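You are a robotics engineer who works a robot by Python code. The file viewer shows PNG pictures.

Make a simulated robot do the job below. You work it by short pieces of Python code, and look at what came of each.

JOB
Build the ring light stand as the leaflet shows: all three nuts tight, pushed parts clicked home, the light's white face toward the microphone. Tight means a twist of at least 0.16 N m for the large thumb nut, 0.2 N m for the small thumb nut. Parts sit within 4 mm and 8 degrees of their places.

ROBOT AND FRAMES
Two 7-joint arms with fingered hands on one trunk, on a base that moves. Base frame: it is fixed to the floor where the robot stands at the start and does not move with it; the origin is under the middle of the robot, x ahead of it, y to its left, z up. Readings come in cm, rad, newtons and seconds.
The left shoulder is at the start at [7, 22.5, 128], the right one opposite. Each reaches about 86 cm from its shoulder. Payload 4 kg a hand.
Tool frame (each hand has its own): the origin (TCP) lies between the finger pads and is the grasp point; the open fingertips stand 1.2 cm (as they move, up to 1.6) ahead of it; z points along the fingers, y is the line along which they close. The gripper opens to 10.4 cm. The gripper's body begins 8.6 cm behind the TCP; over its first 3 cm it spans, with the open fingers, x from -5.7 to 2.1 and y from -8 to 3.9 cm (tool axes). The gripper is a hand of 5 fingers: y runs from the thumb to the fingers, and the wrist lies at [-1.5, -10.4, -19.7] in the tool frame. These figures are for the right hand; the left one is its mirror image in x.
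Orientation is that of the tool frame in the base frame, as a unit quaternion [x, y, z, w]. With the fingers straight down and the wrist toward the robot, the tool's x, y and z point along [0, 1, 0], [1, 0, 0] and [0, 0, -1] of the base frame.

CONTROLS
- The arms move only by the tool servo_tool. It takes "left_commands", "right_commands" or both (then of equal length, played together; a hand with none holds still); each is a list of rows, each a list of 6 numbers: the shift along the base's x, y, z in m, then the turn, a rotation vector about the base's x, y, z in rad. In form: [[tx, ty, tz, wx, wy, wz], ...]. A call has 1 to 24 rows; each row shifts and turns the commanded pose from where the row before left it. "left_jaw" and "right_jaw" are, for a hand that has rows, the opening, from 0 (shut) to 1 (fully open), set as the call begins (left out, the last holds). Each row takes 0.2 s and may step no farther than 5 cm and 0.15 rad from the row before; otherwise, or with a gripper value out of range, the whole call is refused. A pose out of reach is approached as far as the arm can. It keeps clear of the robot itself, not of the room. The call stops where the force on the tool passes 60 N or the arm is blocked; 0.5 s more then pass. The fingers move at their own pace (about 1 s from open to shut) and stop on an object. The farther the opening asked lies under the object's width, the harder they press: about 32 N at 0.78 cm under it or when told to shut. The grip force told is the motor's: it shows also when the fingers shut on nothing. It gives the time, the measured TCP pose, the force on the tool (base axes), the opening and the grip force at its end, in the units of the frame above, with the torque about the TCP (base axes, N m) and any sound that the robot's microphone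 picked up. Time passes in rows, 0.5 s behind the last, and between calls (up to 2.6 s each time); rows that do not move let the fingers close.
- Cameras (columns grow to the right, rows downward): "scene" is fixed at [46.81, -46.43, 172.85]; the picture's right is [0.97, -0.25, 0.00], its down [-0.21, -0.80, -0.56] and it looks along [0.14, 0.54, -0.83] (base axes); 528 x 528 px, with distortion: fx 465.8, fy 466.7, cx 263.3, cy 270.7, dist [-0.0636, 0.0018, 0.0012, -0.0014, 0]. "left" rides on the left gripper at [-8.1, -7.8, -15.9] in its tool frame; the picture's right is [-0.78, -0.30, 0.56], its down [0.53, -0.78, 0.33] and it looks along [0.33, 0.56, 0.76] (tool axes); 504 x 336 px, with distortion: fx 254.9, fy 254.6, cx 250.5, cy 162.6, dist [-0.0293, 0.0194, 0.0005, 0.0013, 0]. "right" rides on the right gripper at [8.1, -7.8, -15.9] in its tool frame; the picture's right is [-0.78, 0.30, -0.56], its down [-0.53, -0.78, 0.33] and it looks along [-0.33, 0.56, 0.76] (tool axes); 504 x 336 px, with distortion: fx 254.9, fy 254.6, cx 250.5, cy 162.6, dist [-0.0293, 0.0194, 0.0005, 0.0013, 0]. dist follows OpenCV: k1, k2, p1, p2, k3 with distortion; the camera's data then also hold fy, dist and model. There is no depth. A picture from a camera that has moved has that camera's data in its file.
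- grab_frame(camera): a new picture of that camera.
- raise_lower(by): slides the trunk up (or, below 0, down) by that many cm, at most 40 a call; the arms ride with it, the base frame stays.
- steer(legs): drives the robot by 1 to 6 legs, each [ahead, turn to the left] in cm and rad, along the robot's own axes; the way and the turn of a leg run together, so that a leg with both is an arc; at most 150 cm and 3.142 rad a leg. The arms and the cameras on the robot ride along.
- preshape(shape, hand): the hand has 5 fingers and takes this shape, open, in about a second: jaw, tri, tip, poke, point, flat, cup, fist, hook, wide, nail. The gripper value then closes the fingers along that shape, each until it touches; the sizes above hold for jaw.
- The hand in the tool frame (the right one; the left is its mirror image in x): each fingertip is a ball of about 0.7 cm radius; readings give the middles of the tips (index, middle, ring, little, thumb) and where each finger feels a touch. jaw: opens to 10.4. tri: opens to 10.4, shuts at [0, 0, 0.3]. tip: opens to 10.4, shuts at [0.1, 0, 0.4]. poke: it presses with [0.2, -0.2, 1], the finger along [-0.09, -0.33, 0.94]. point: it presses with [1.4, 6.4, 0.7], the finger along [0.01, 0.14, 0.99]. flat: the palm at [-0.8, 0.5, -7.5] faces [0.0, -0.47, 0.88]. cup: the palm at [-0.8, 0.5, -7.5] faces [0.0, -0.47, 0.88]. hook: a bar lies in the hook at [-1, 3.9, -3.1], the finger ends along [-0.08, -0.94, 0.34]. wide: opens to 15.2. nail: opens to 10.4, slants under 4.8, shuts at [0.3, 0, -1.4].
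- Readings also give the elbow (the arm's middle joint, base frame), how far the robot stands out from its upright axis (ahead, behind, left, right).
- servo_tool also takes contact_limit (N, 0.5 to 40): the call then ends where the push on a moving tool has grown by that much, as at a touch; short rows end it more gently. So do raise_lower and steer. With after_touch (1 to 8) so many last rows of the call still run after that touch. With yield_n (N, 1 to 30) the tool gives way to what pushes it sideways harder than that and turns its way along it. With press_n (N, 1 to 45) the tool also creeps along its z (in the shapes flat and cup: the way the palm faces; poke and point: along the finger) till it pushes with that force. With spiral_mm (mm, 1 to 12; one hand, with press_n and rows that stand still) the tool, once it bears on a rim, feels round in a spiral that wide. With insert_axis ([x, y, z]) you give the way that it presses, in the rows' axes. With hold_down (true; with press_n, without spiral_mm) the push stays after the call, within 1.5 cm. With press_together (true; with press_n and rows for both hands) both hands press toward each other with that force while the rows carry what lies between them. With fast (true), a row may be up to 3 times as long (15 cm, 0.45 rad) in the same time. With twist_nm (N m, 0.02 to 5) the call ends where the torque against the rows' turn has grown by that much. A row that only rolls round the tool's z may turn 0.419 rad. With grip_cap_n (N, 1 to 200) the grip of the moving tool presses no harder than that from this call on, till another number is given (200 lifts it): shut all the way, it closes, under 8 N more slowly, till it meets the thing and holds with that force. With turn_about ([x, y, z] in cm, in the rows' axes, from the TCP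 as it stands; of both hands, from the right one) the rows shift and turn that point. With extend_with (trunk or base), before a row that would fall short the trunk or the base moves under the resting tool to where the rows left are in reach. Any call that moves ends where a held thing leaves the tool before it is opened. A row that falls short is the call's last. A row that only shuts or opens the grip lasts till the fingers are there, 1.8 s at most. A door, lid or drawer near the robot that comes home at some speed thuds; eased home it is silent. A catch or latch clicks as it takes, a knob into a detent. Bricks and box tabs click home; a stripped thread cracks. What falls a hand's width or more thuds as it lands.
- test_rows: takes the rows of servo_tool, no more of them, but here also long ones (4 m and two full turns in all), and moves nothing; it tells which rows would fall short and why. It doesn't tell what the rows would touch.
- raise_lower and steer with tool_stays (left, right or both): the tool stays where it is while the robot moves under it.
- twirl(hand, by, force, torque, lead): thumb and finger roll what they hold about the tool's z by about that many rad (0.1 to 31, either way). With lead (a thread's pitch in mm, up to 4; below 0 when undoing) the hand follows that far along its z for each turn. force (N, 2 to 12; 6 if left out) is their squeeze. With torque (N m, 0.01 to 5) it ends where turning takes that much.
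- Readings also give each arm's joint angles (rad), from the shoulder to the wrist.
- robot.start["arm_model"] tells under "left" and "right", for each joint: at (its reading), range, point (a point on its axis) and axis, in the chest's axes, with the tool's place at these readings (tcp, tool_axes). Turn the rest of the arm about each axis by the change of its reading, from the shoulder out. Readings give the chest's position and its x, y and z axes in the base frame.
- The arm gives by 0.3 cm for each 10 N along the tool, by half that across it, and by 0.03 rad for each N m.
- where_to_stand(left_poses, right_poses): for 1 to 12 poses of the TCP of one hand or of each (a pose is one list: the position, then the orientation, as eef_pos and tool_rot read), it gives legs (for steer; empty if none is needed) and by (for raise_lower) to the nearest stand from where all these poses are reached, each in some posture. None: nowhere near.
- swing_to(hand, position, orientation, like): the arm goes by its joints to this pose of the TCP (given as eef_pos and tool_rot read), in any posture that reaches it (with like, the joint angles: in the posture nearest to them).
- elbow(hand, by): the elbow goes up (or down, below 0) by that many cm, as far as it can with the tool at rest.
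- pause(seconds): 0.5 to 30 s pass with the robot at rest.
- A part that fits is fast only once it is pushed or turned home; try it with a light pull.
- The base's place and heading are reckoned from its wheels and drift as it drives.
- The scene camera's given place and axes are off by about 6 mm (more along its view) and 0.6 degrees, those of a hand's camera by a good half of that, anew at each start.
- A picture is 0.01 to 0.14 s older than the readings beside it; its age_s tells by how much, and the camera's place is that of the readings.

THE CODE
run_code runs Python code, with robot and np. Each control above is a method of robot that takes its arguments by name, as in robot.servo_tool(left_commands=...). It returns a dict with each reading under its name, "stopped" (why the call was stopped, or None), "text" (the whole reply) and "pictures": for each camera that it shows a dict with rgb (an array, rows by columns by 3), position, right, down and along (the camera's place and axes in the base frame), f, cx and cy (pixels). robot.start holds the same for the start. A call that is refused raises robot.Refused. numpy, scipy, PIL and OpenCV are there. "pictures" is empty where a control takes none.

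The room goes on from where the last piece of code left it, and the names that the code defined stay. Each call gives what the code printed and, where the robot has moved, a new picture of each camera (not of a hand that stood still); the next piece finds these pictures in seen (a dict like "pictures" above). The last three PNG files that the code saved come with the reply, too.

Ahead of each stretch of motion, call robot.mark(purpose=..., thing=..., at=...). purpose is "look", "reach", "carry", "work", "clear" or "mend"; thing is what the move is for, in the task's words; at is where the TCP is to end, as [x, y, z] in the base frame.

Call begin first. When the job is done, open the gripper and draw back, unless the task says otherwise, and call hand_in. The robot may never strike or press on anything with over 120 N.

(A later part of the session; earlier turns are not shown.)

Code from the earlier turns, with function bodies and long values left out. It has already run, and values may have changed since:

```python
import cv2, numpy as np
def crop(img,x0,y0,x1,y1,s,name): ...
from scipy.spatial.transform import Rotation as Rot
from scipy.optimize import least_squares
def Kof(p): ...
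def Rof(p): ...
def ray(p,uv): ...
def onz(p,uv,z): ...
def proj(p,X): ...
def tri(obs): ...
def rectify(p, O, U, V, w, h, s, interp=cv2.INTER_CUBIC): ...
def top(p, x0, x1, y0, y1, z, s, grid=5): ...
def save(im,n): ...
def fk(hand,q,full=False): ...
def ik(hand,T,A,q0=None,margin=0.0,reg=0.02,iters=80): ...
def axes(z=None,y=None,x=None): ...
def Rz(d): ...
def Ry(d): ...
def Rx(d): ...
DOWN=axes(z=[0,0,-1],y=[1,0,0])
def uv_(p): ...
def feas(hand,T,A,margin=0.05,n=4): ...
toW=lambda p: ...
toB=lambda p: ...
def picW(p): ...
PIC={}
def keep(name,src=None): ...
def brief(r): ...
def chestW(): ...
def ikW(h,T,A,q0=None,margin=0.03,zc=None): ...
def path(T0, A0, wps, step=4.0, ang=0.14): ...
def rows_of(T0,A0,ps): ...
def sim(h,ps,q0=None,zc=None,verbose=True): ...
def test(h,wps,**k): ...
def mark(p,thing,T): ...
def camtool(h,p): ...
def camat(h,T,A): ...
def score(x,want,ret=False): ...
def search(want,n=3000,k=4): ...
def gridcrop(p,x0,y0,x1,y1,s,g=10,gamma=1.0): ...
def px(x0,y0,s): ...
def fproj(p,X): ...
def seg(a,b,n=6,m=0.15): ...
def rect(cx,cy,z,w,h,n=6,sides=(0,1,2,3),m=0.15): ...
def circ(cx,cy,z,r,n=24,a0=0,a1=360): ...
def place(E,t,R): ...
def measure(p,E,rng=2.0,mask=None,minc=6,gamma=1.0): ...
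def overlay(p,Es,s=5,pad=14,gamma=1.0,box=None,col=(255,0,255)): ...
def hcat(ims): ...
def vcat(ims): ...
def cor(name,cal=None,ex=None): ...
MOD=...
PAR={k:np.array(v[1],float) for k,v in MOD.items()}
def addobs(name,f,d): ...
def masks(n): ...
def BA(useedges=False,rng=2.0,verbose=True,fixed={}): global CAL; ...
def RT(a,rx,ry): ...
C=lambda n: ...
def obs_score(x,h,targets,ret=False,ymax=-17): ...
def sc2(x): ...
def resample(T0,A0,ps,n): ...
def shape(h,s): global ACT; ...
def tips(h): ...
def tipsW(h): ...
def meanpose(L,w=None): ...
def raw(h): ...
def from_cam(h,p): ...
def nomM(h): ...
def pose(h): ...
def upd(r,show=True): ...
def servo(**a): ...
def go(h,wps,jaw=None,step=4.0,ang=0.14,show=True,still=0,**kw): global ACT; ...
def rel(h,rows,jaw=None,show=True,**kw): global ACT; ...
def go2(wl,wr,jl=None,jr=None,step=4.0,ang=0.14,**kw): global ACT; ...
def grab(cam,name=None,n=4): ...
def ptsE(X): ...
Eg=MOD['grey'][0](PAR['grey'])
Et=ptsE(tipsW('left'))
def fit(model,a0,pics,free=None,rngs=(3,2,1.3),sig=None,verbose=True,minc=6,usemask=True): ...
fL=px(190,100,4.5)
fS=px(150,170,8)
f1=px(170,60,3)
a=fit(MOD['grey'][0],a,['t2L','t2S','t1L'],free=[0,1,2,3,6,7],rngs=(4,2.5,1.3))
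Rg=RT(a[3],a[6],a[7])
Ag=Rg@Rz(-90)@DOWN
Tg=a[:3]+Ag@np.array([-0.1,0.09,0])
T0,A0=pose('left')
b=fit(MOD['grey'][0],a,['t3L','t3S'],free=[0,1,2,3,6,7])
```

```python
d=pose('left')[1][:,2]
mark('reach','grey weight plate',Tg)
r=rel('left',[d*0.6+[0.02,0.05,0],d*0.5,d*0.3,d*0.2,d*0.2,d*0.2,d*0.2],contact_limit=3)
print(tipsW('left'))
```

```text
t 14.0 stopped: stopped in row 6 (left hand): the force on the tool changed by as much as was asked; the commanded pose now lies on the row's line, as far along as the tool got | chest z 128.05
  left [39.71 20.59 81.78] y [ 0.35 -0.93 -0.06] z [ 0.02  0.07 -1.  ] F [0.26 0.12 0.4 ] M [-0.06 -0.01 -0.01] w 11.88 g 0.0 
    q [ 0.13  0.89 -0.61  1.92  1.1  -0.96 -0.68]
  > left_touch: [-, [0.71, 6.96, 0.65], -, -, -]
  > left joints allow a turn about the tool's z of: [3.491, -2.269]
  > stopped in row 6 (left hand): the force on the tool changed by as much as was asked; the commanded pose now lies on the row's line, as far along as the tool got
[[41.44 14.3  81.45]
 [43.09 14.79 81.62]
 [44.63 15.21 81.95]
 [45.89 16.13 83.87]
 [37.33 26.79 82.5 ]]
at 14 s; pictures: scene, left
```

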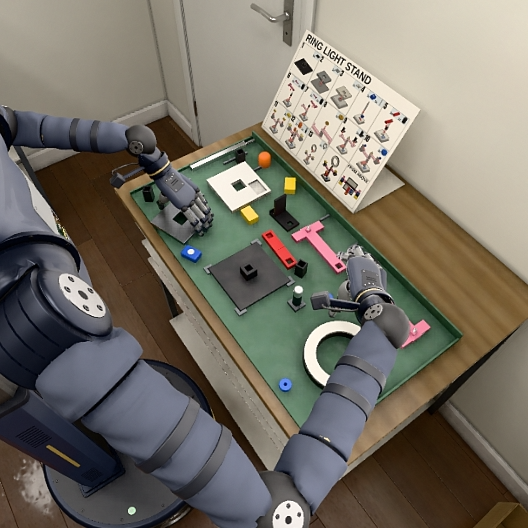

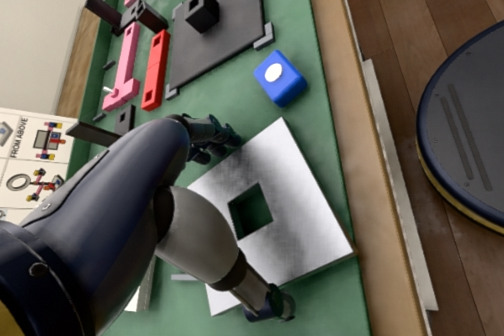

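```python
ZM=80.68
T0,A0=pose('left');w=-np.radians(1.3)*A0[:,0];piv=T0+A0@np.array([0.5,6.5,0])
T1=piv+Rot.from_rotvec(w).as_matrix()@(T0-piv)+[0,0,0.06]
r=rel('left',[list(T1-T0)+list(w),[0,0,0],[0,0,0],[0,0,0]],jaw=9.9/15.2)
print(tips('left'))
```

```text
t 15.2 stopped: None | chest z 128.04
  left [39.85 20.61 82.24] y [ 0.35 -0.93 -0.04] z [ 0.03  0.05 -1.  ] F [-2.01  0.62  9.8 ] M [-0.01  0.08 -0.11] w 10.25 g 24.4 
    q [ 0.13  0.89 -0.6   1.92  1.13 -0.94 -0.7 ]
  > left_mean force: [-0.5, -0.23, 6.03]
  > left_touch: [[-0.68, 5.2, -0.07], [1.13, 5.14, 0.31], [2.82, 5.21, 0.03], -, [-0.03, -5.85, -0.47]]
  > right_mean force: [0.2, 0.06, -0.02]
  > left joints allow a turn about the tool's z of: [3.491, -2.094]
[[-0.54  5.88  0.38]
 [ 1.09  5.68  0.26]
 [ 2.83  5.62 -0.04]
 [ 4.35  5.43 -1.78]
 [-0.03 -6.31  0.05]]
at 15 s; pictures: scene, left
```

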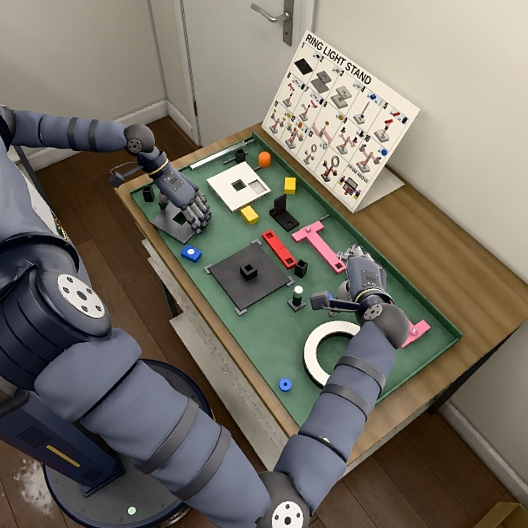

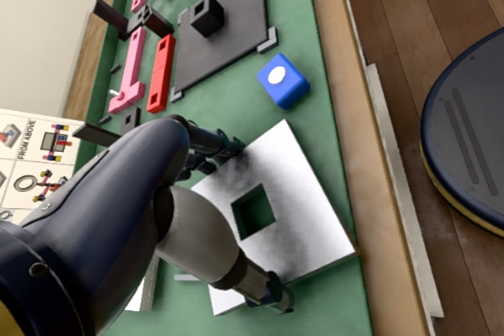

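```python
mark('carry','grey weight plate',[44.6,-2.3,82.3])
r=rel('left',[[0,0,0.6],[0,0,0.7],[0,0,1.0]])
print(tips('left'))
grab('left','t4L');grab('scene','t4S');grab('right','t4R')
a=b.copy();a[2]+=2.0
a=fit(MOD['grey'][0],a,['t4L','t4S'],free=[0,1,2,3,6,7],rngs=(5,3,1.3))
save(hcat([overlay(C('t4L'),[MOD['grey'][0](a),ptsE(tipsW('left'))],3.5,box=(150,80,400,336),gamma=.7),overlay(C('t4R'),[MOD['grey'][0](a)],5,box=(0,0,100,110),gamma=.7)]),'a.png')
```

```text
t 16.6 stopped: stopped in row 3 (left hand): the held thing left the tool; the commanded pose is now the measured one | chest z 127.87
  left [39.73 20.75 83.83] y [ 0.36 -0.93 -0.04] z [ 0.03  0.06 -1.  ] F [-0.7  -1.34 -0.2 ] M [-0.02 -0.02  0.01] w 9.56 g 0.0 
    q [ 0.14  0.92 -0.59  1.97  1.14 -0.97 -0.66]
  > left joints allow a turn about the tool's z of: [3.491, -2.269]
  > stopped in row 3 (left hand): the held thing left the tool; the commanded pose is now the measured one
[[-0.59  5.59  0.23]
 [ 1.07  5.55  0.36]
 [ 2.71  5.66 -0.01]
 [ 4.16  5.39 -1.76]
 [-0.05 -5.72  0.23]]
fit [39.71 20.88 82.13 21.29 10.9   3.18  4.74  0.86] n [29, 52] med [0.21, 0.15]
at 17 s; pictures: scene, left, a.png
```

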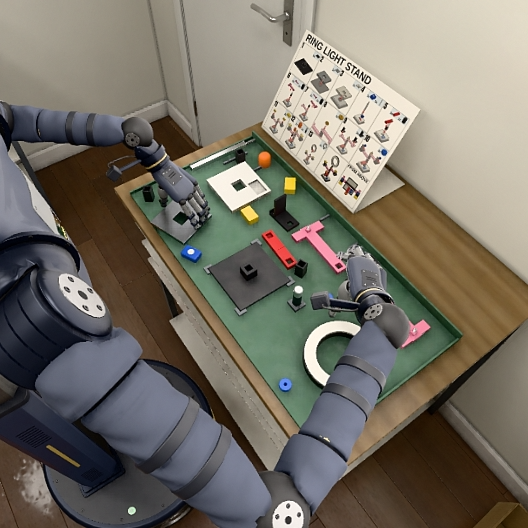

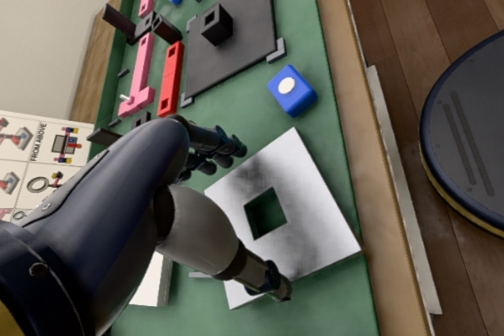

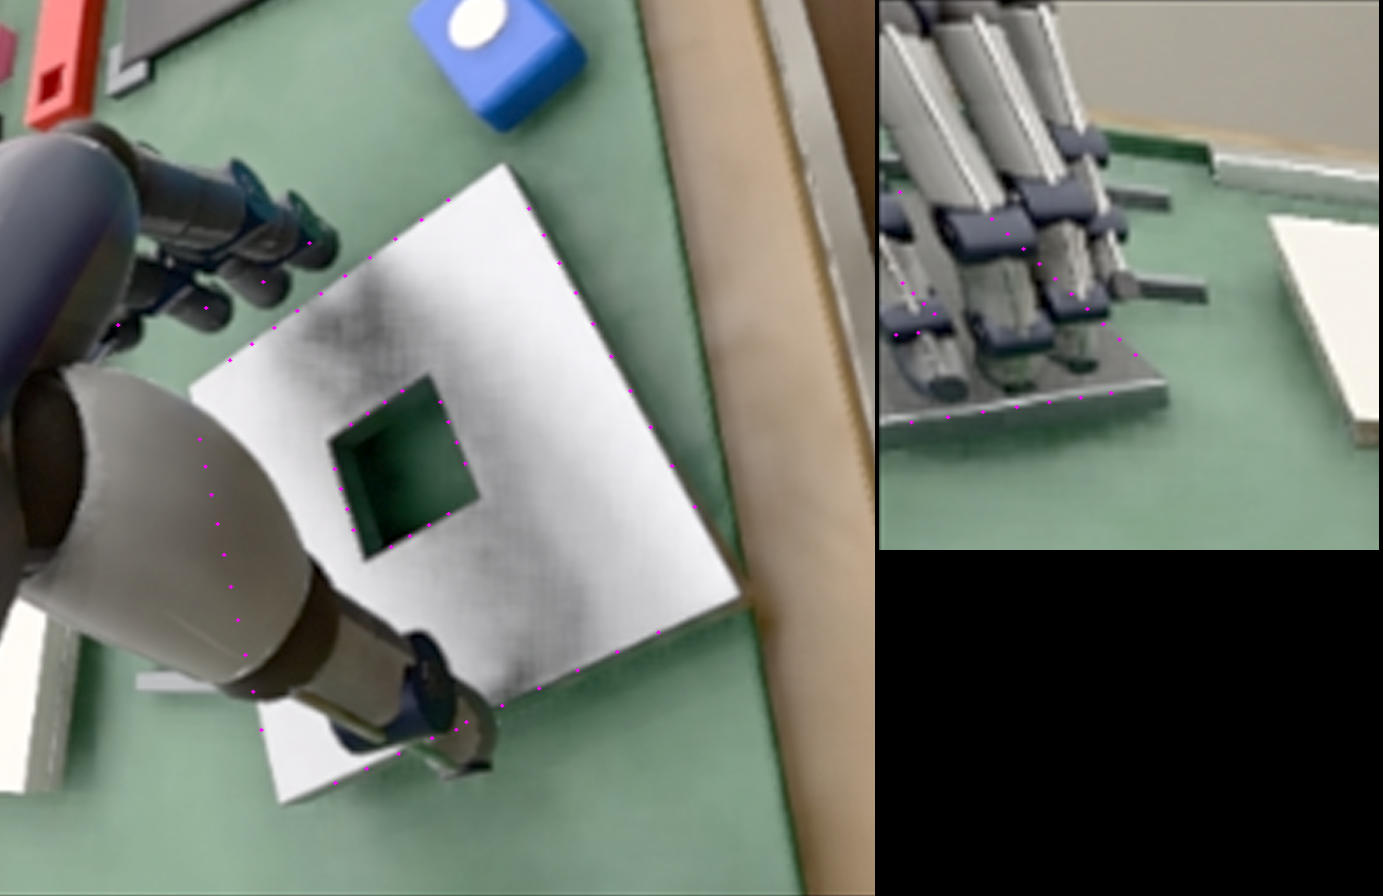

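```python
a=(b+a)/2;a[6]=4.6;a[7]=-0.2;GREY=a.copy();print(a)
Rg=RT(a[3],a[6],a[7]);Ag=Rg@DOWN@Rx(1.0)
print('thumb lower by',-(Ag@[0,-6.3,0])[2]+(Rg@DOWN@[0,-6.3,0])[2])
Ag=Rg@DOWN@Rx(-1.0) if (Rg@DOWN@Rx(-1.0)@[0,-6.3,0])[2]<(Ag@[0,-6.3,0])[2] else Ag
Tg=a[:3]+Ag@np.array([0,0.09,0])+Rg@np.array([0,-0.3,-0.38])
closed=np.array([[-0.6,5.85,0.33],[1.1,5.85,0.33],[2.8,5.85,-0.03],[0,-6.1,0.08]])
X=Tg+closed@Ag.T;print(X,(X-a[:3])@Rg)
T0,A0=pose('left')
mark('mend','grey weight plate',Tg)
r=go('left',[(Tg-Ag[:,2]*2.2,Ag)],jaw=11.8/15.2,step=2.0)
grab('left','t5L');grab('scene','t5S')
b=fit(MOD['grey'][0],a,['t5L','t5S'],free=[0,1,2,3,6,7])
save(overlay(C('t5L'),[MOD['grey'][0](b),ptsE(tipsW('left'))],4,box=(150,80,440,336),gamma=.7),'a.png')
```

```text
[39.74 20.9  82.12 21.04 10.9   3.18  4.6  -0.2 ]
thumb lower by -0.10962607817765865
[[45.61 22.24 81.64]
 [45.   23.82 81.77]
 [44.38 25.37 82.25]
 [34.24 18.52 81.34]] [[ 5.94 -0.9  -0.61]
 [ 5.94  0.8  -0.61]
 [ 5.94  2.5  -0.25]
 [-6.01 -0.3  -0.56]]
t 19.4 stopped: None | chest z 128.14
  left [39.79 20.56 84.25] y [0.93 0.36 0.05] z [ 0.02  0.09 -1.  ] F [-0.4   0.36 -0.6 ] M [-0.02  0.02 -0.01] w 11.84 g 0.0 
    q [-0.23  0.22 -0.35  2.17 -0.41 -1.42  0.73]
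  > left joints allow a turn about the tool's z of: [5.061, -0.698]
fit [39.65 21.04 82.05 20.78 10.9   3.18  4.6  -0.54] n [32, 51] med [0.09, 0.27]
at 19 s; pictures: scene, left, a.png
```

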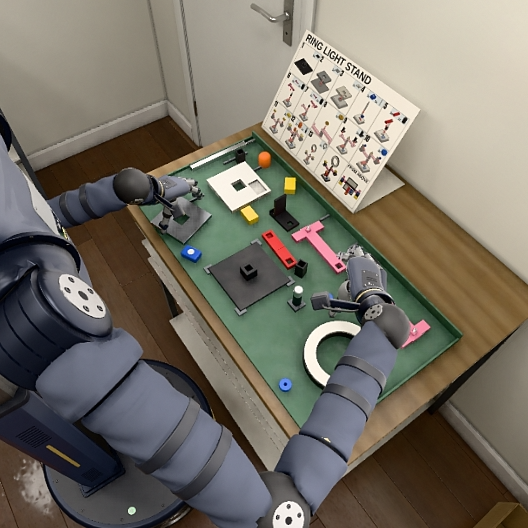

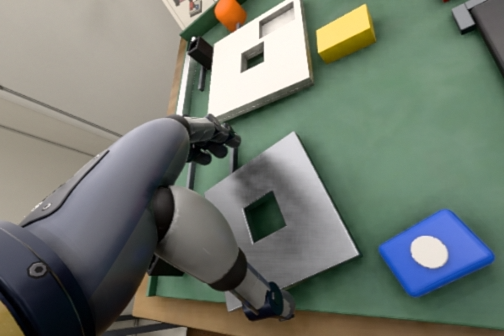

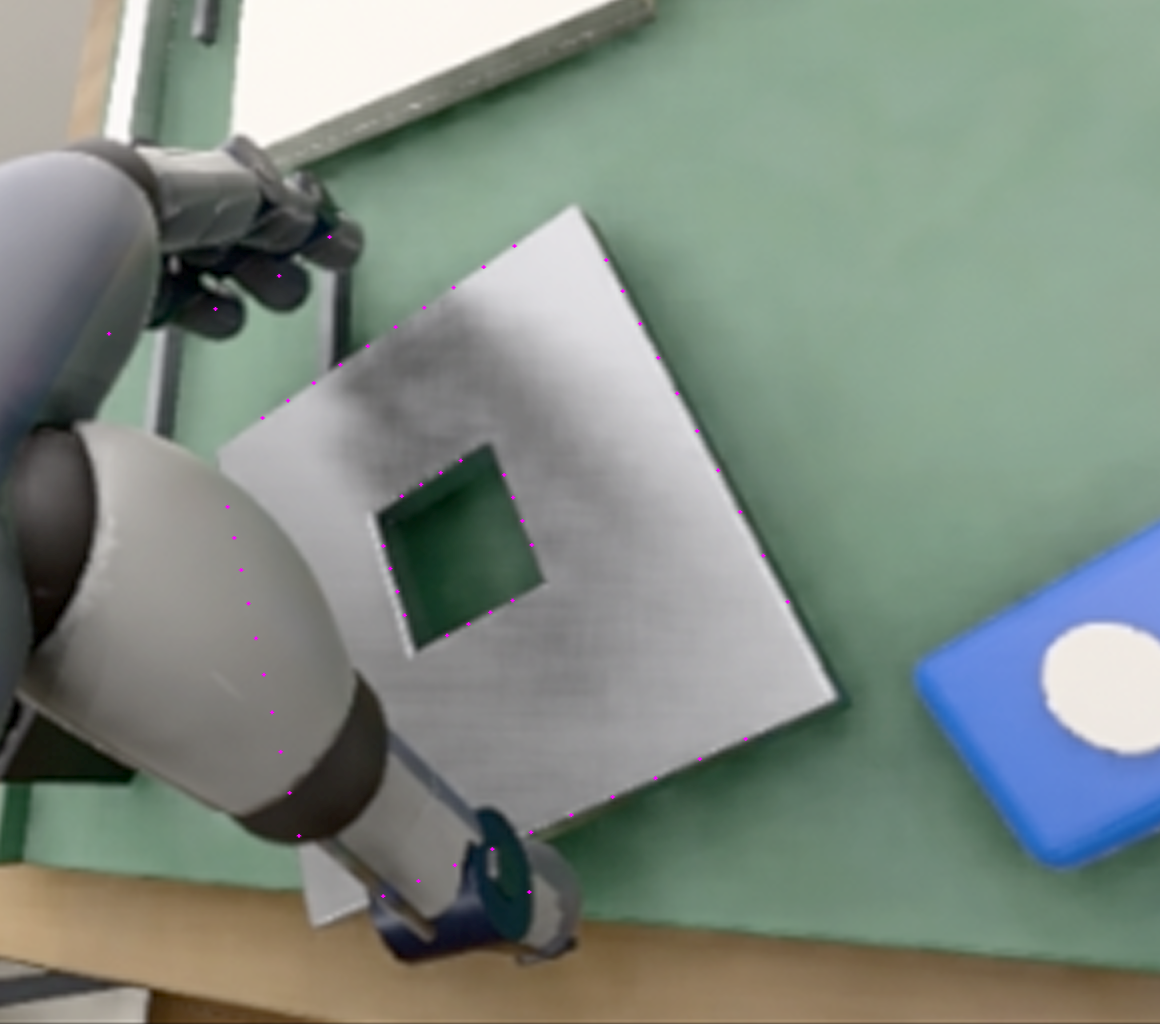

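```python
f=px(150,80,4)
for z in(81.2,81.5):print([onz(C('t5L'),f(*q),z) for q in[(319,360),(333,355),(322,275),(336,275)]])
print(onz(C('t5L'),f(350,340),ZM))
r=go('left',[(Tg-Ag[:,2]*0.6,Ag,0.8),(Tg,Ag,0.2)],contact_limit=4)
print(tipsW('left'))
```

```text
[array([45.23, 25.96, 81.2 ]), array([45.25, 25.47, 81.2 ]), array([47.73, 26.02, 81.2 ]), array([47.57, 25.5 , 81.2 ])]
[array([45.06, 25.67, 81.5 ]), array([45.08, 25.19, 81.5 ]), array([47.52, 25.73, 81.5 ]), array([47.36, 25.22, 81.5 ])]
[45.83 25.38 80.68]
t 21.3 stopped: None | chest z 127.99
  left [39.96 20.7  81.71] y [0.93 0.36 0.05] z [ 0.02  0.09 -1.  ] F [ 0.32 -0.01  1.1 ] M [-0.02  0.03 -0.02] w 11.84 g 0.1 
    q [-0.24  0.22 -0.34  2.09 -0.41 -1.33  0.76]
  > left_touch: [-, -, -, -, [-0.05, -6.6, 0.31]]
  > left joints allow a turn about the tool's z of: [5.061, -0.698]
[[46.24 22.46 82.25]
 [45.83 24.05 82.16]
 [45.27 25.6  82.62]
 [44.26 26.74 84.57]
 [33.68 18.27 81.6 ]]
at 21 s; pictures: scene, left
```

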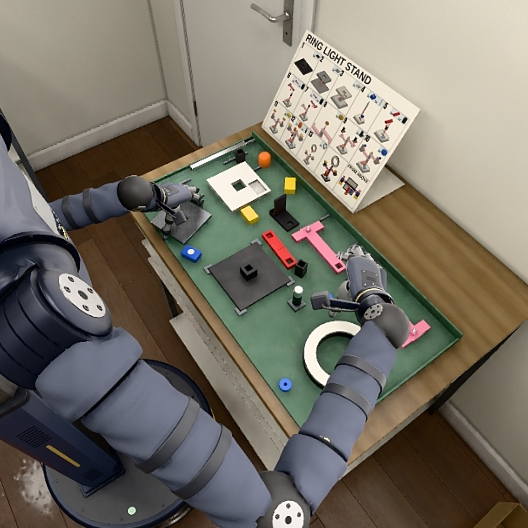

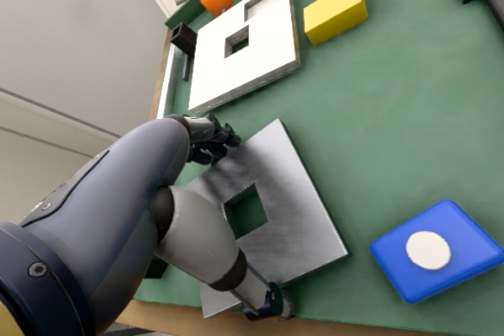

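```python
T0,A0=pose('left');w=np.radians(1.1)*A0[:,0];piv=T0+A0@np.array([0,-6.6,0])
if (np.cross(w,A0[:,1]))[2]>0:w=-w
T1=piv+Rot.from_rotvec(w).as_matrix()@(T0-piv)+[0,0,0.08]
r=rel('left',[list(T1-T0)+list(w),[0,0,0],[0,0,0]],jaw=9.9/15.2)
print(tips('left'),tipsW('left'))
grab('left','t6L');b=fit(MOD['grey'][0],b,['t6L'],free=[0,1,2,3,6,7])
save(overlay(C('t6L'),[MOD['grey'][0](b),ptsE(tipsW('left'))],5,box=(160,100,360,336),gamma=.7),'a.png')
```

```text
t 22.3 stopped: None | chest z 128.07
  left [39.91 20.66 81.69] y [0.93 0.36 0.03] z [ 0.    0.08 -1.  ] F [-3.72 -0.88  6.1 ] M [-0.01  0.2  -0.03] w 10.59 g 30.2 
    q [-0.24  0.22 -0.34  2.1  -0.4  -1.35  0.75]
  > left_mean force: [-0.51, -0.53, 4.1]
  > left_touch: [[-0.65, 5.46, -0.64], [1.12, 5.31, 0.34], [2.66, 5.82, 0.2], -, [0.09, -5.59, -0.7]]
  > right_mean force: [-0.19, -0.08, -0.23]
  > left joints allow a turn about the tool's z of: [5.061, -0.698]
[[-0.67  6.12  0.2 ]
 [ 1.14  5.94  0.3 ]
 [ 2.85  5.95 -0.14]
 [ 4.3   5.41 -1.82]
 [ 0.08 -6.21  0.01]] [[45.87 22.24 81.62]
 [45.05 23.86 81.65]
 [44.45 25.42 82.22]
 [43.42 26.45 83.98]
 [34.08 18.52 81.49]]
fit [39.69 21.   82.08 20.94 10.9   3.18  3.88  0.18] n [27] med [0.08]
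at 22 s; pictures: scene, left, a.png
```

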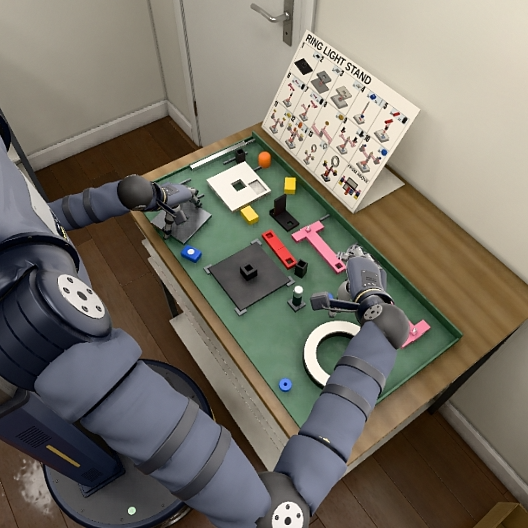

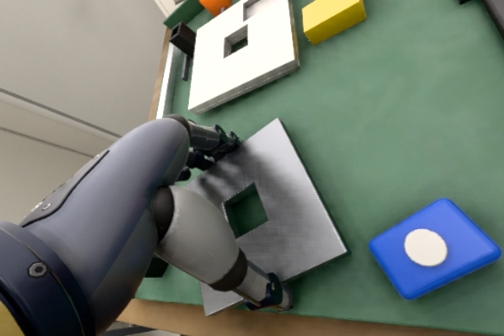

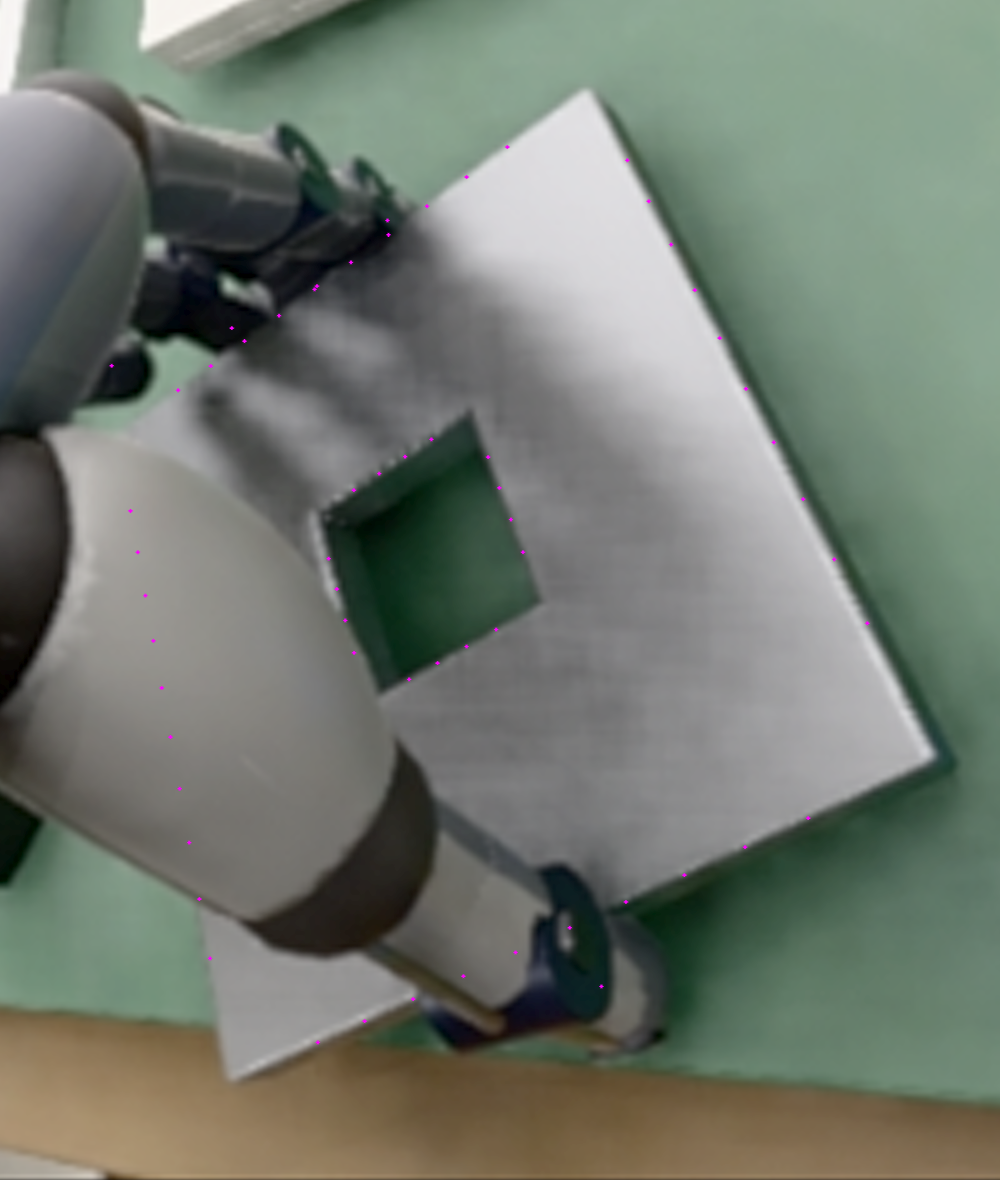

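```python
mark('carry','grey weight plate',[44.6,-2.3,82.3])
r=rel('left',[[0,0,0.3],[0,0,0.4],[0,0,0.6],[0,0,0.9]])
print(tips('left'))
grab('left','t7L');grab('scene','t7S')
a=b.copy();a[2]+=2.1
a=fit(MOD['grey'][0],a,['t7L','t7S'],free=[0,1,2,3,6,7],rngs=(5,3,1.3))
save(hcat([overlay(C('t7L'),[MOD['grey'][0](a),ptsE(tipsW('left'))],3.5,box=(150,80,400,336),gamma=.7)]),'a.png')
```

```text
t 24.0 stopped: stopped in row 4 (left hand): the held thing left the tool; the commanded pose is now the measured one | chest z 128.09
  left [40.07 20.77 83.69] y [0.93 0.36 0.03] z [ 0.    0.08 -1.  ] F [-0.8   1.03 -0.4 ] M [ 0.02 -0.02  0.02] w 9.54 g 0.1 
    q [-0.23  0.22 -0.34  2.15 -0.38 -1.41  0.72]
  > left joints allow a turn about the tool's z of: [4.712, -0.698]
  > stopped in row 4 (left hand): the held thing left the tool; the commanded pose is now the measured one
[[-0.6   5.44  0.39]
 [ 1.09  5.65  0.34]
 [ 2.63  5.67  0.05]
 [ 4.28  5.48 -1.79]
 [ 0.   -5.68  0.25]]
fit [39.45 21.95 82.14 21.08 10.9   3.18  5.07 -2.56] n [13, 40] med [0.08, 0.49]
at 24 s; pictures: scene, left, a.png
```

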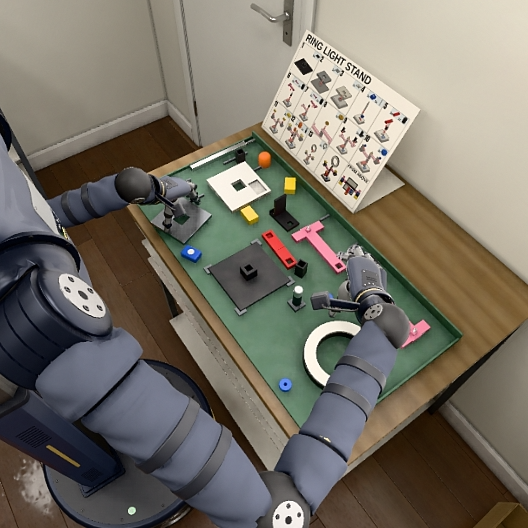

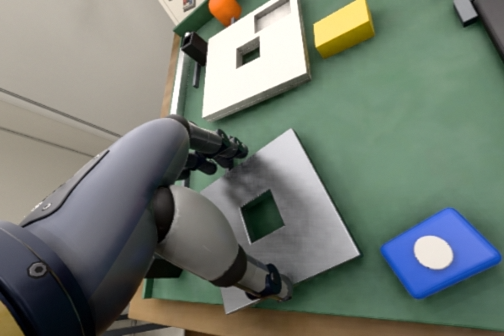

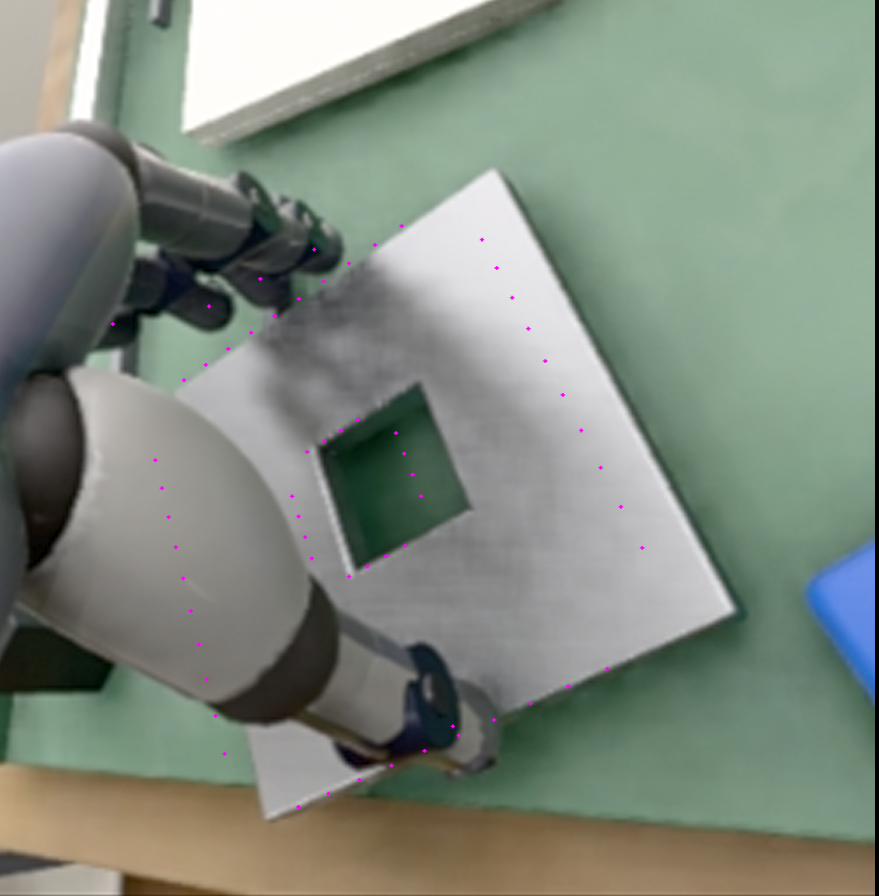

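```python
grab('right','t7R');grab('scene','t7S',8)
a=fit(MOD['grey'][0],GREY,['t7L','t7S'],free=[0,1,2,3,6,7]);GREY=a
T,A=pose('left')
im1=rectify(C('t7S'),T+A@[0,-13,-22],A[:,1],A[:,2],24,25,26)
im2=rectify(C('t7R'),T+A@[0,-13,-22],A[:,1],A[:,2],24,25,26)
save(hcat([(255*(im1/255)**.6).astype(np.uint8),(255*(im2/255)**.6).astype(np.uint8)]),'a.png')
Tr,Ar=pose('right')
im3=rectify(C('t7R'),Tr+Ar@[0,-9,-12],Ar[:,1],Ar[:,2],18,14,50)
save((255*(im3/255)**.6).astype(np.uint8),'b.png')
save(gridcrop(PIC['t7R'],180,100,380,336,5,gamma=.6),'c.png')
```

```text
fit [39.81 20.99 82.06 20.82 10.9   3.18  5.01 -0.86] n [30, 52] med [0.1, 0.2]
at 24 s; pictures: a.png, b.png, c.png
```

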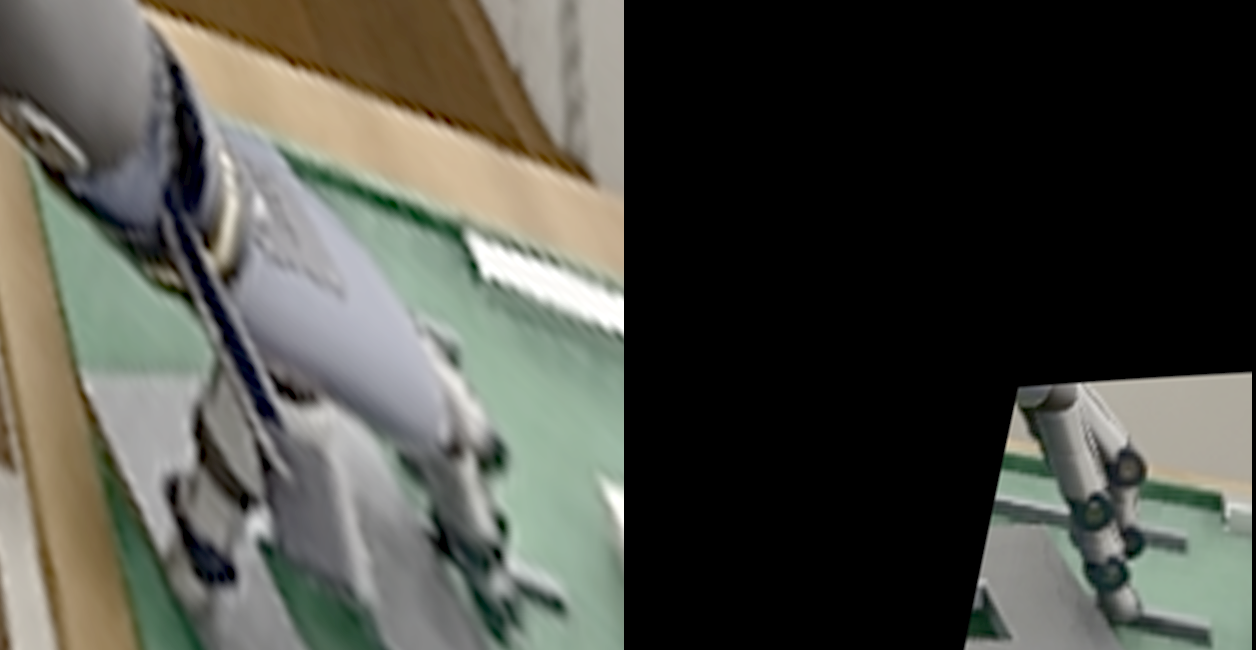

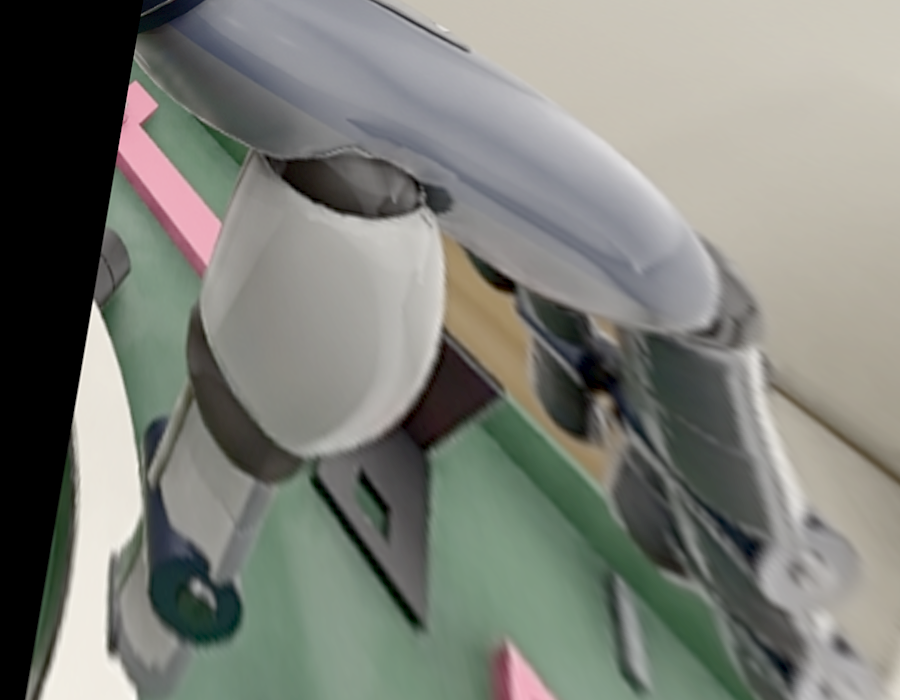

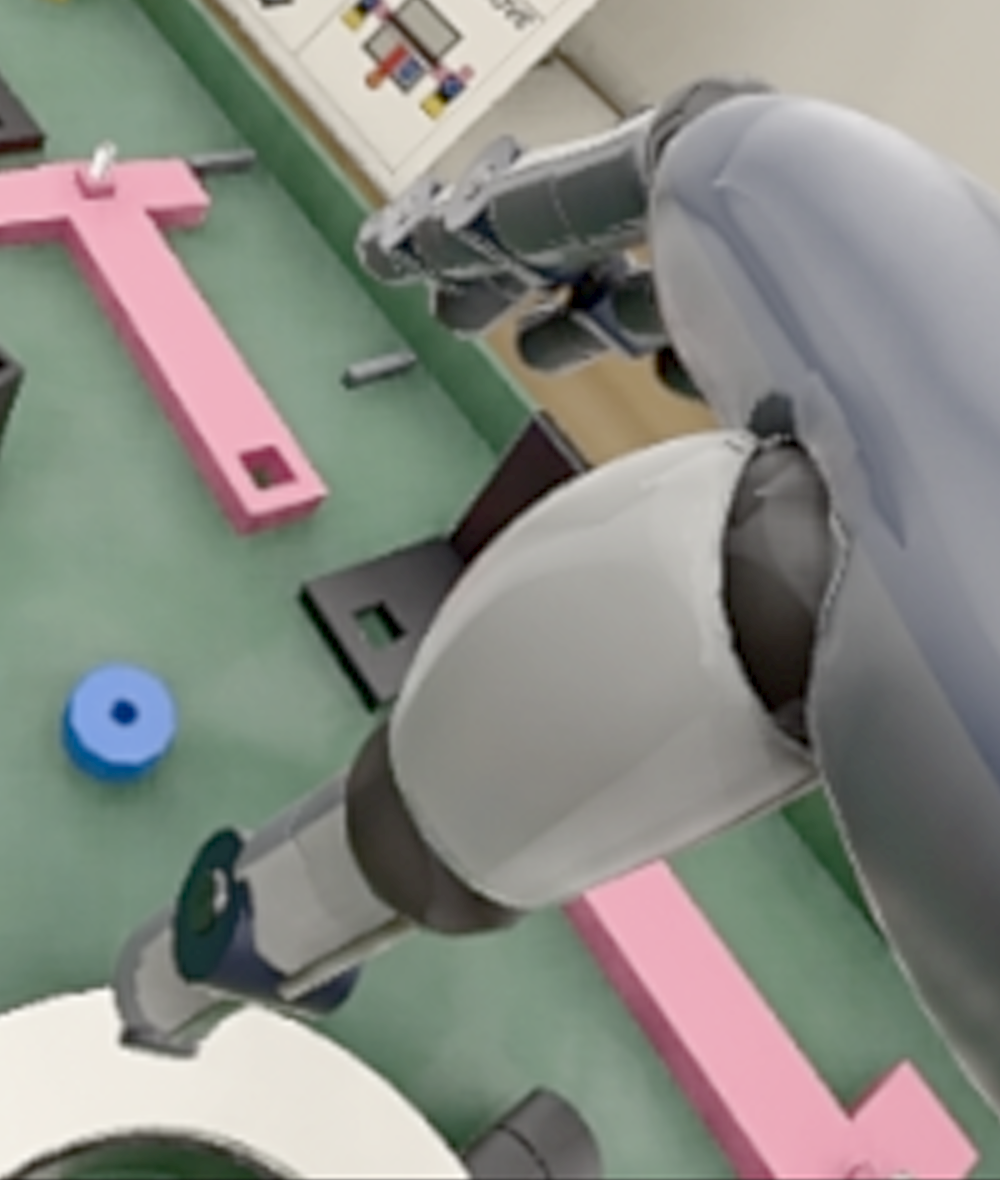

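```python
a=GREY.copy();a[6]=4.6;a[7]=-0.3;Rg=RT(a[3],a[6],a[7]);Ag=Rg@DOWN
Tg=a[:3]+Rg@np.array([3.52,0.15,0])
mark('mend','grey weight plate',Tg)
shape('left','nail')
r=go('left',[(Tg-Ag[:,2]*1.7,Ag)],jaw=4.7/10.4,step=1.0,still=1)
print(tips('left'))
grab('left','t8L');grab('right','t8R')
b=fit(MOD['grey'][0],a,['t8L'],free=[0,1,3])
T,A=pose('left')
im2=rectify(C('t8R'),T+A@[0,-9,-12],A[:,1],A[:,2],18,16,30)
save(hcat([overlay(C('t8L'),[MOD['grey'][0](b),ptsE(tipsW('left'))],3.5,box=(150,80,400,336),gamma=.7),(255*(im2/255)**.6).astype(np.uint8)]),'a.png')
```

```text
left nail w 9.26 tips [[-0.09, 5.9, 0.16], [0.94, -0.26, -4.24], [2.49, -0.73, -5.03], [3.71, -0.88, -5.58], [0.02, -5.88, 0.24]]
t 26.5 stopped: None | chest z 128.09
  left [43.03 22.21 83.85] y [0.93 0.35 0.03] z [ 0.    0.08 -1.  ] F [-0.27  0.42  0.2 ] M [-0.01 -0.01 -0.01] w 4.51 g 0.1 
    q [-0.14  0.23 -0.29  2.08 -0.32 -1.4   0.69]
  > left joints allow a turn about the tool's z of: [4.538, -0.873]
[[-0.04  2.97 -1.51]
 [ 0.9  -0.32 -4.71]
 [ 2.52 -0.76 -5.5 ]
 [ 3.74 -0.82 -6.19]
 [-0.03 -2.96 -1.51]]
fit [39.81 21.09 82.06 20.71 10.9   3.18  4.6  -0.3 ] n [28] med [0.16]
at 27 s; pictures: scene, left, a.png
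```

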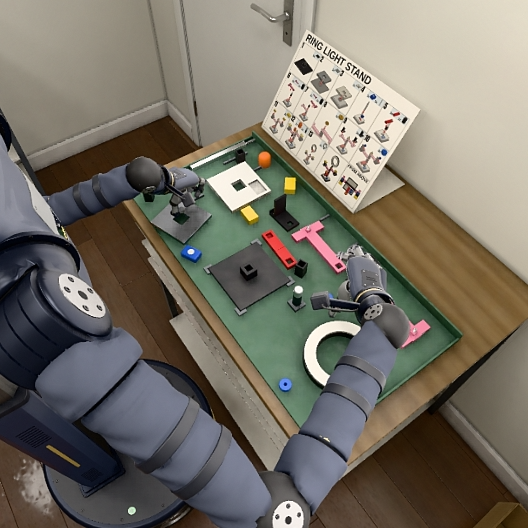

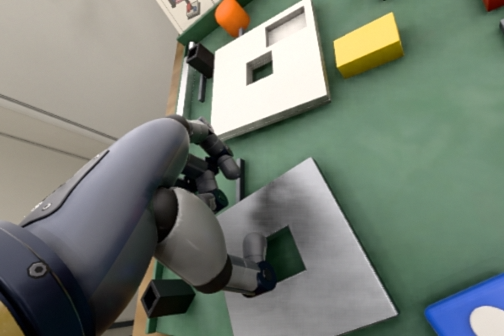

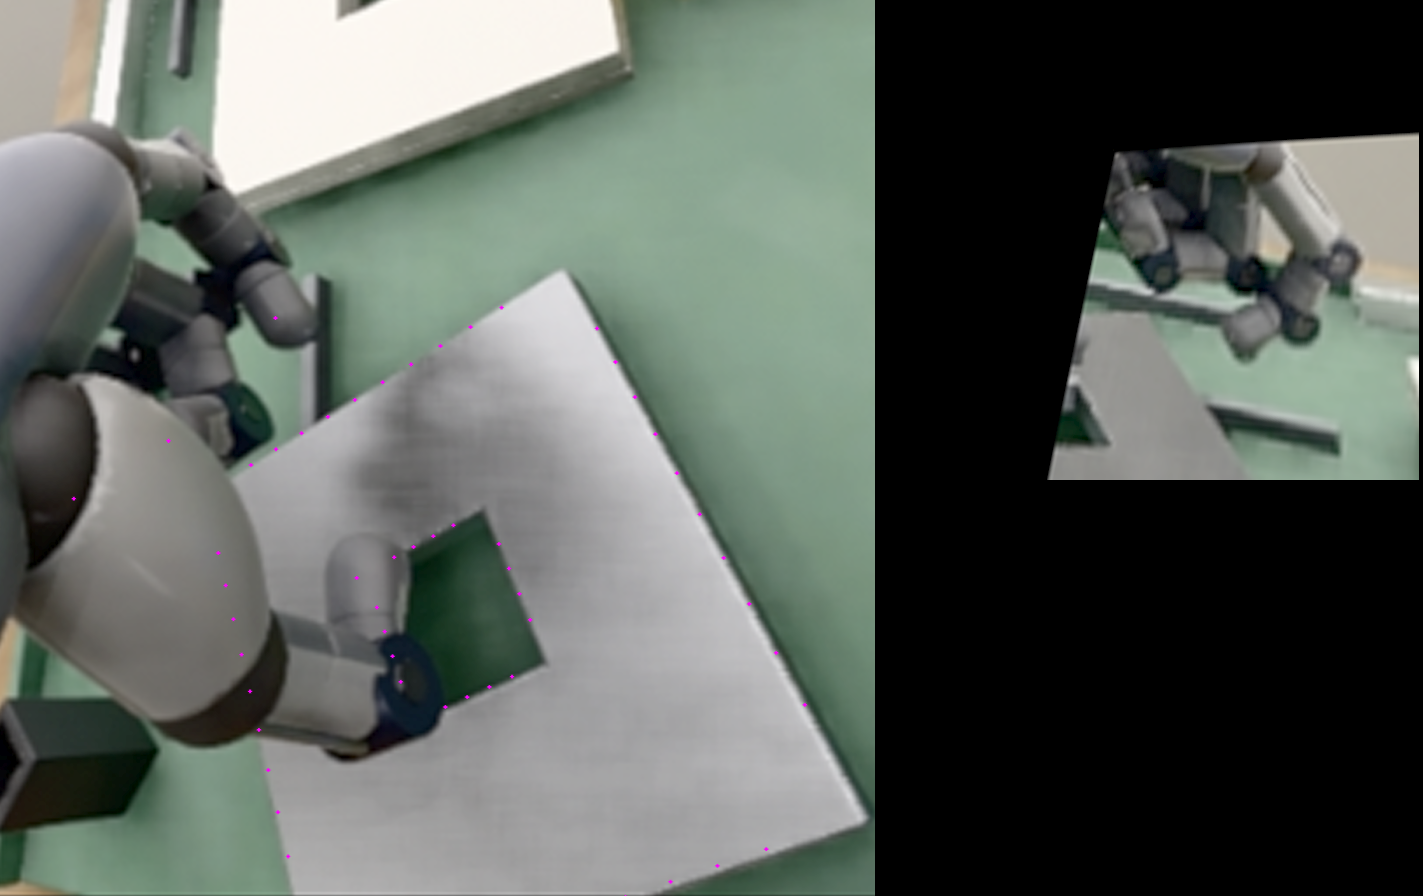

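```python
Rg=RT(b[3],b[6],b[7]);Tg=b[:3]+Rg@np.array([3.6,0.05,0])
r=go('left',[(Tg+Ag[:,2]*1.0,Ag,0.9),(Tg+Ag[:,2]*2.4,Ag,0.2)],contact_limit=3)
print((tipsW('left')-b[:3])@Rg)
```

```text
t 28.6 stopped: stopped in row 5 (left hand): the force on the tool changed by as much as was asked; the commanded pose now lies on the row's line, as far along as the tool got | chest z 128.09
  left [43.09 22.51 81.16] y [0.93 0.36 0.03] z [-0.    0.08 -1.  ] F [0.61 0.21 0.7 ] M [-0.01  0.04  0.02] w 4.7 g 0.1 
    q [-0.16  0.23 -0.29  2.01 -0.33 -1.32  0.71]
  > left_touch: [-, -, -, -, [0.28, -5.31, -1.31]]
  > left joints allow a turn about the tool's z of: [4.538, -0.873]
  > stopped in row 5 (left hand): the force on the tool changed by as much as was asked; the commanded pose now lies on the row's line, as far along as the tool got
[[ 6.53 -0.02  0.33]
 [ 3.24  0.99  3.69]
 [ 2.79  2.6   4.49]
 [ 2.73  3.82  5.18]
 [ 0.42 -0.04  0.34]]
at 29 s; pictures: scene, left
```

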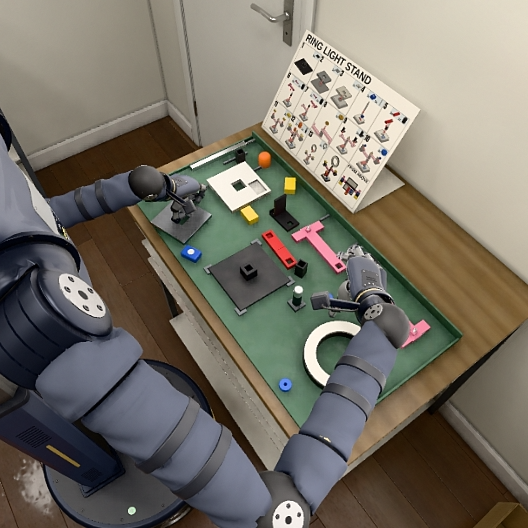

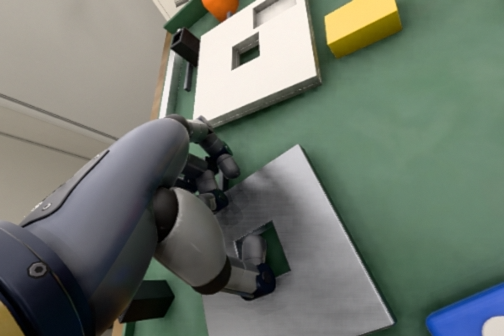

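```python
r=go('left',[(Tg-Ag[:,2]*1.8,Ag)],step=1.5,show=False)
shape('left','tri')
r=rel('left',[[0,0,0]],jaw=4.9/10.4)
print(tips('left'))
grab('left','t9L');grab('right','t9R')
b=fit(MOD['grey'][0],b,['t9L'],free=[0,1,3])
T,A=pose('left')
im2=rectify(C('t9R'),T+A@[0,-9,-12],A[:,1],A[:,2],18,16,30)
save(hcat([overlay(C('t9L'),[MOD['grey'][0](b),ptsE(tipsW('left'))],3.5,box=(150,80,400,336),gamma=.7),(255*(im2/255)**.6).astype(np.uint8)]),'a.png')
```

```text
left tri w 9.6 tips [[-0.69, 5.61, 0.43], [0.9, 5.48, 0.46], [2.52, -0.76, -5.5], [3.74, -0.82, -6.19], [-0.09, -5.68, 0.16]]
t 32.0 stopped: None | chest z 128.09
  left [43.33 22.2  83.97] y [0.94 0.35 0.03] z [ 0.01  0.08 -1.  ] F [ 0.11 -0.57  0.2 ] M [ 0.02  0.02 -0.01] w 4.87 g 0.1 
    q [-0.14  0.22 -0.28  2.08 -0.3  -1.4   0.67]
  > left_mean force: [-0.07, -0.11, -0.24]
  > right_mean force: [0.18, -0.01, 0.08]
  > left joints allow a turn about the tool's z of: [4.538, -0.873]
[[-0.81  3.21  0.41]
 [ 0.97  3.08  0.39]
 [ 2.5  -0.77 -5.61]
 [ 3.63 -0.76 -6.21]
 [ 0.   -3.22  0.34]]
fit [39.72 21.02 82.06 20.66 10.9   3.18  4.6  -0.3 ] n [29] med [0.12]
at 32 s; pictures: scene, left, a.png
```

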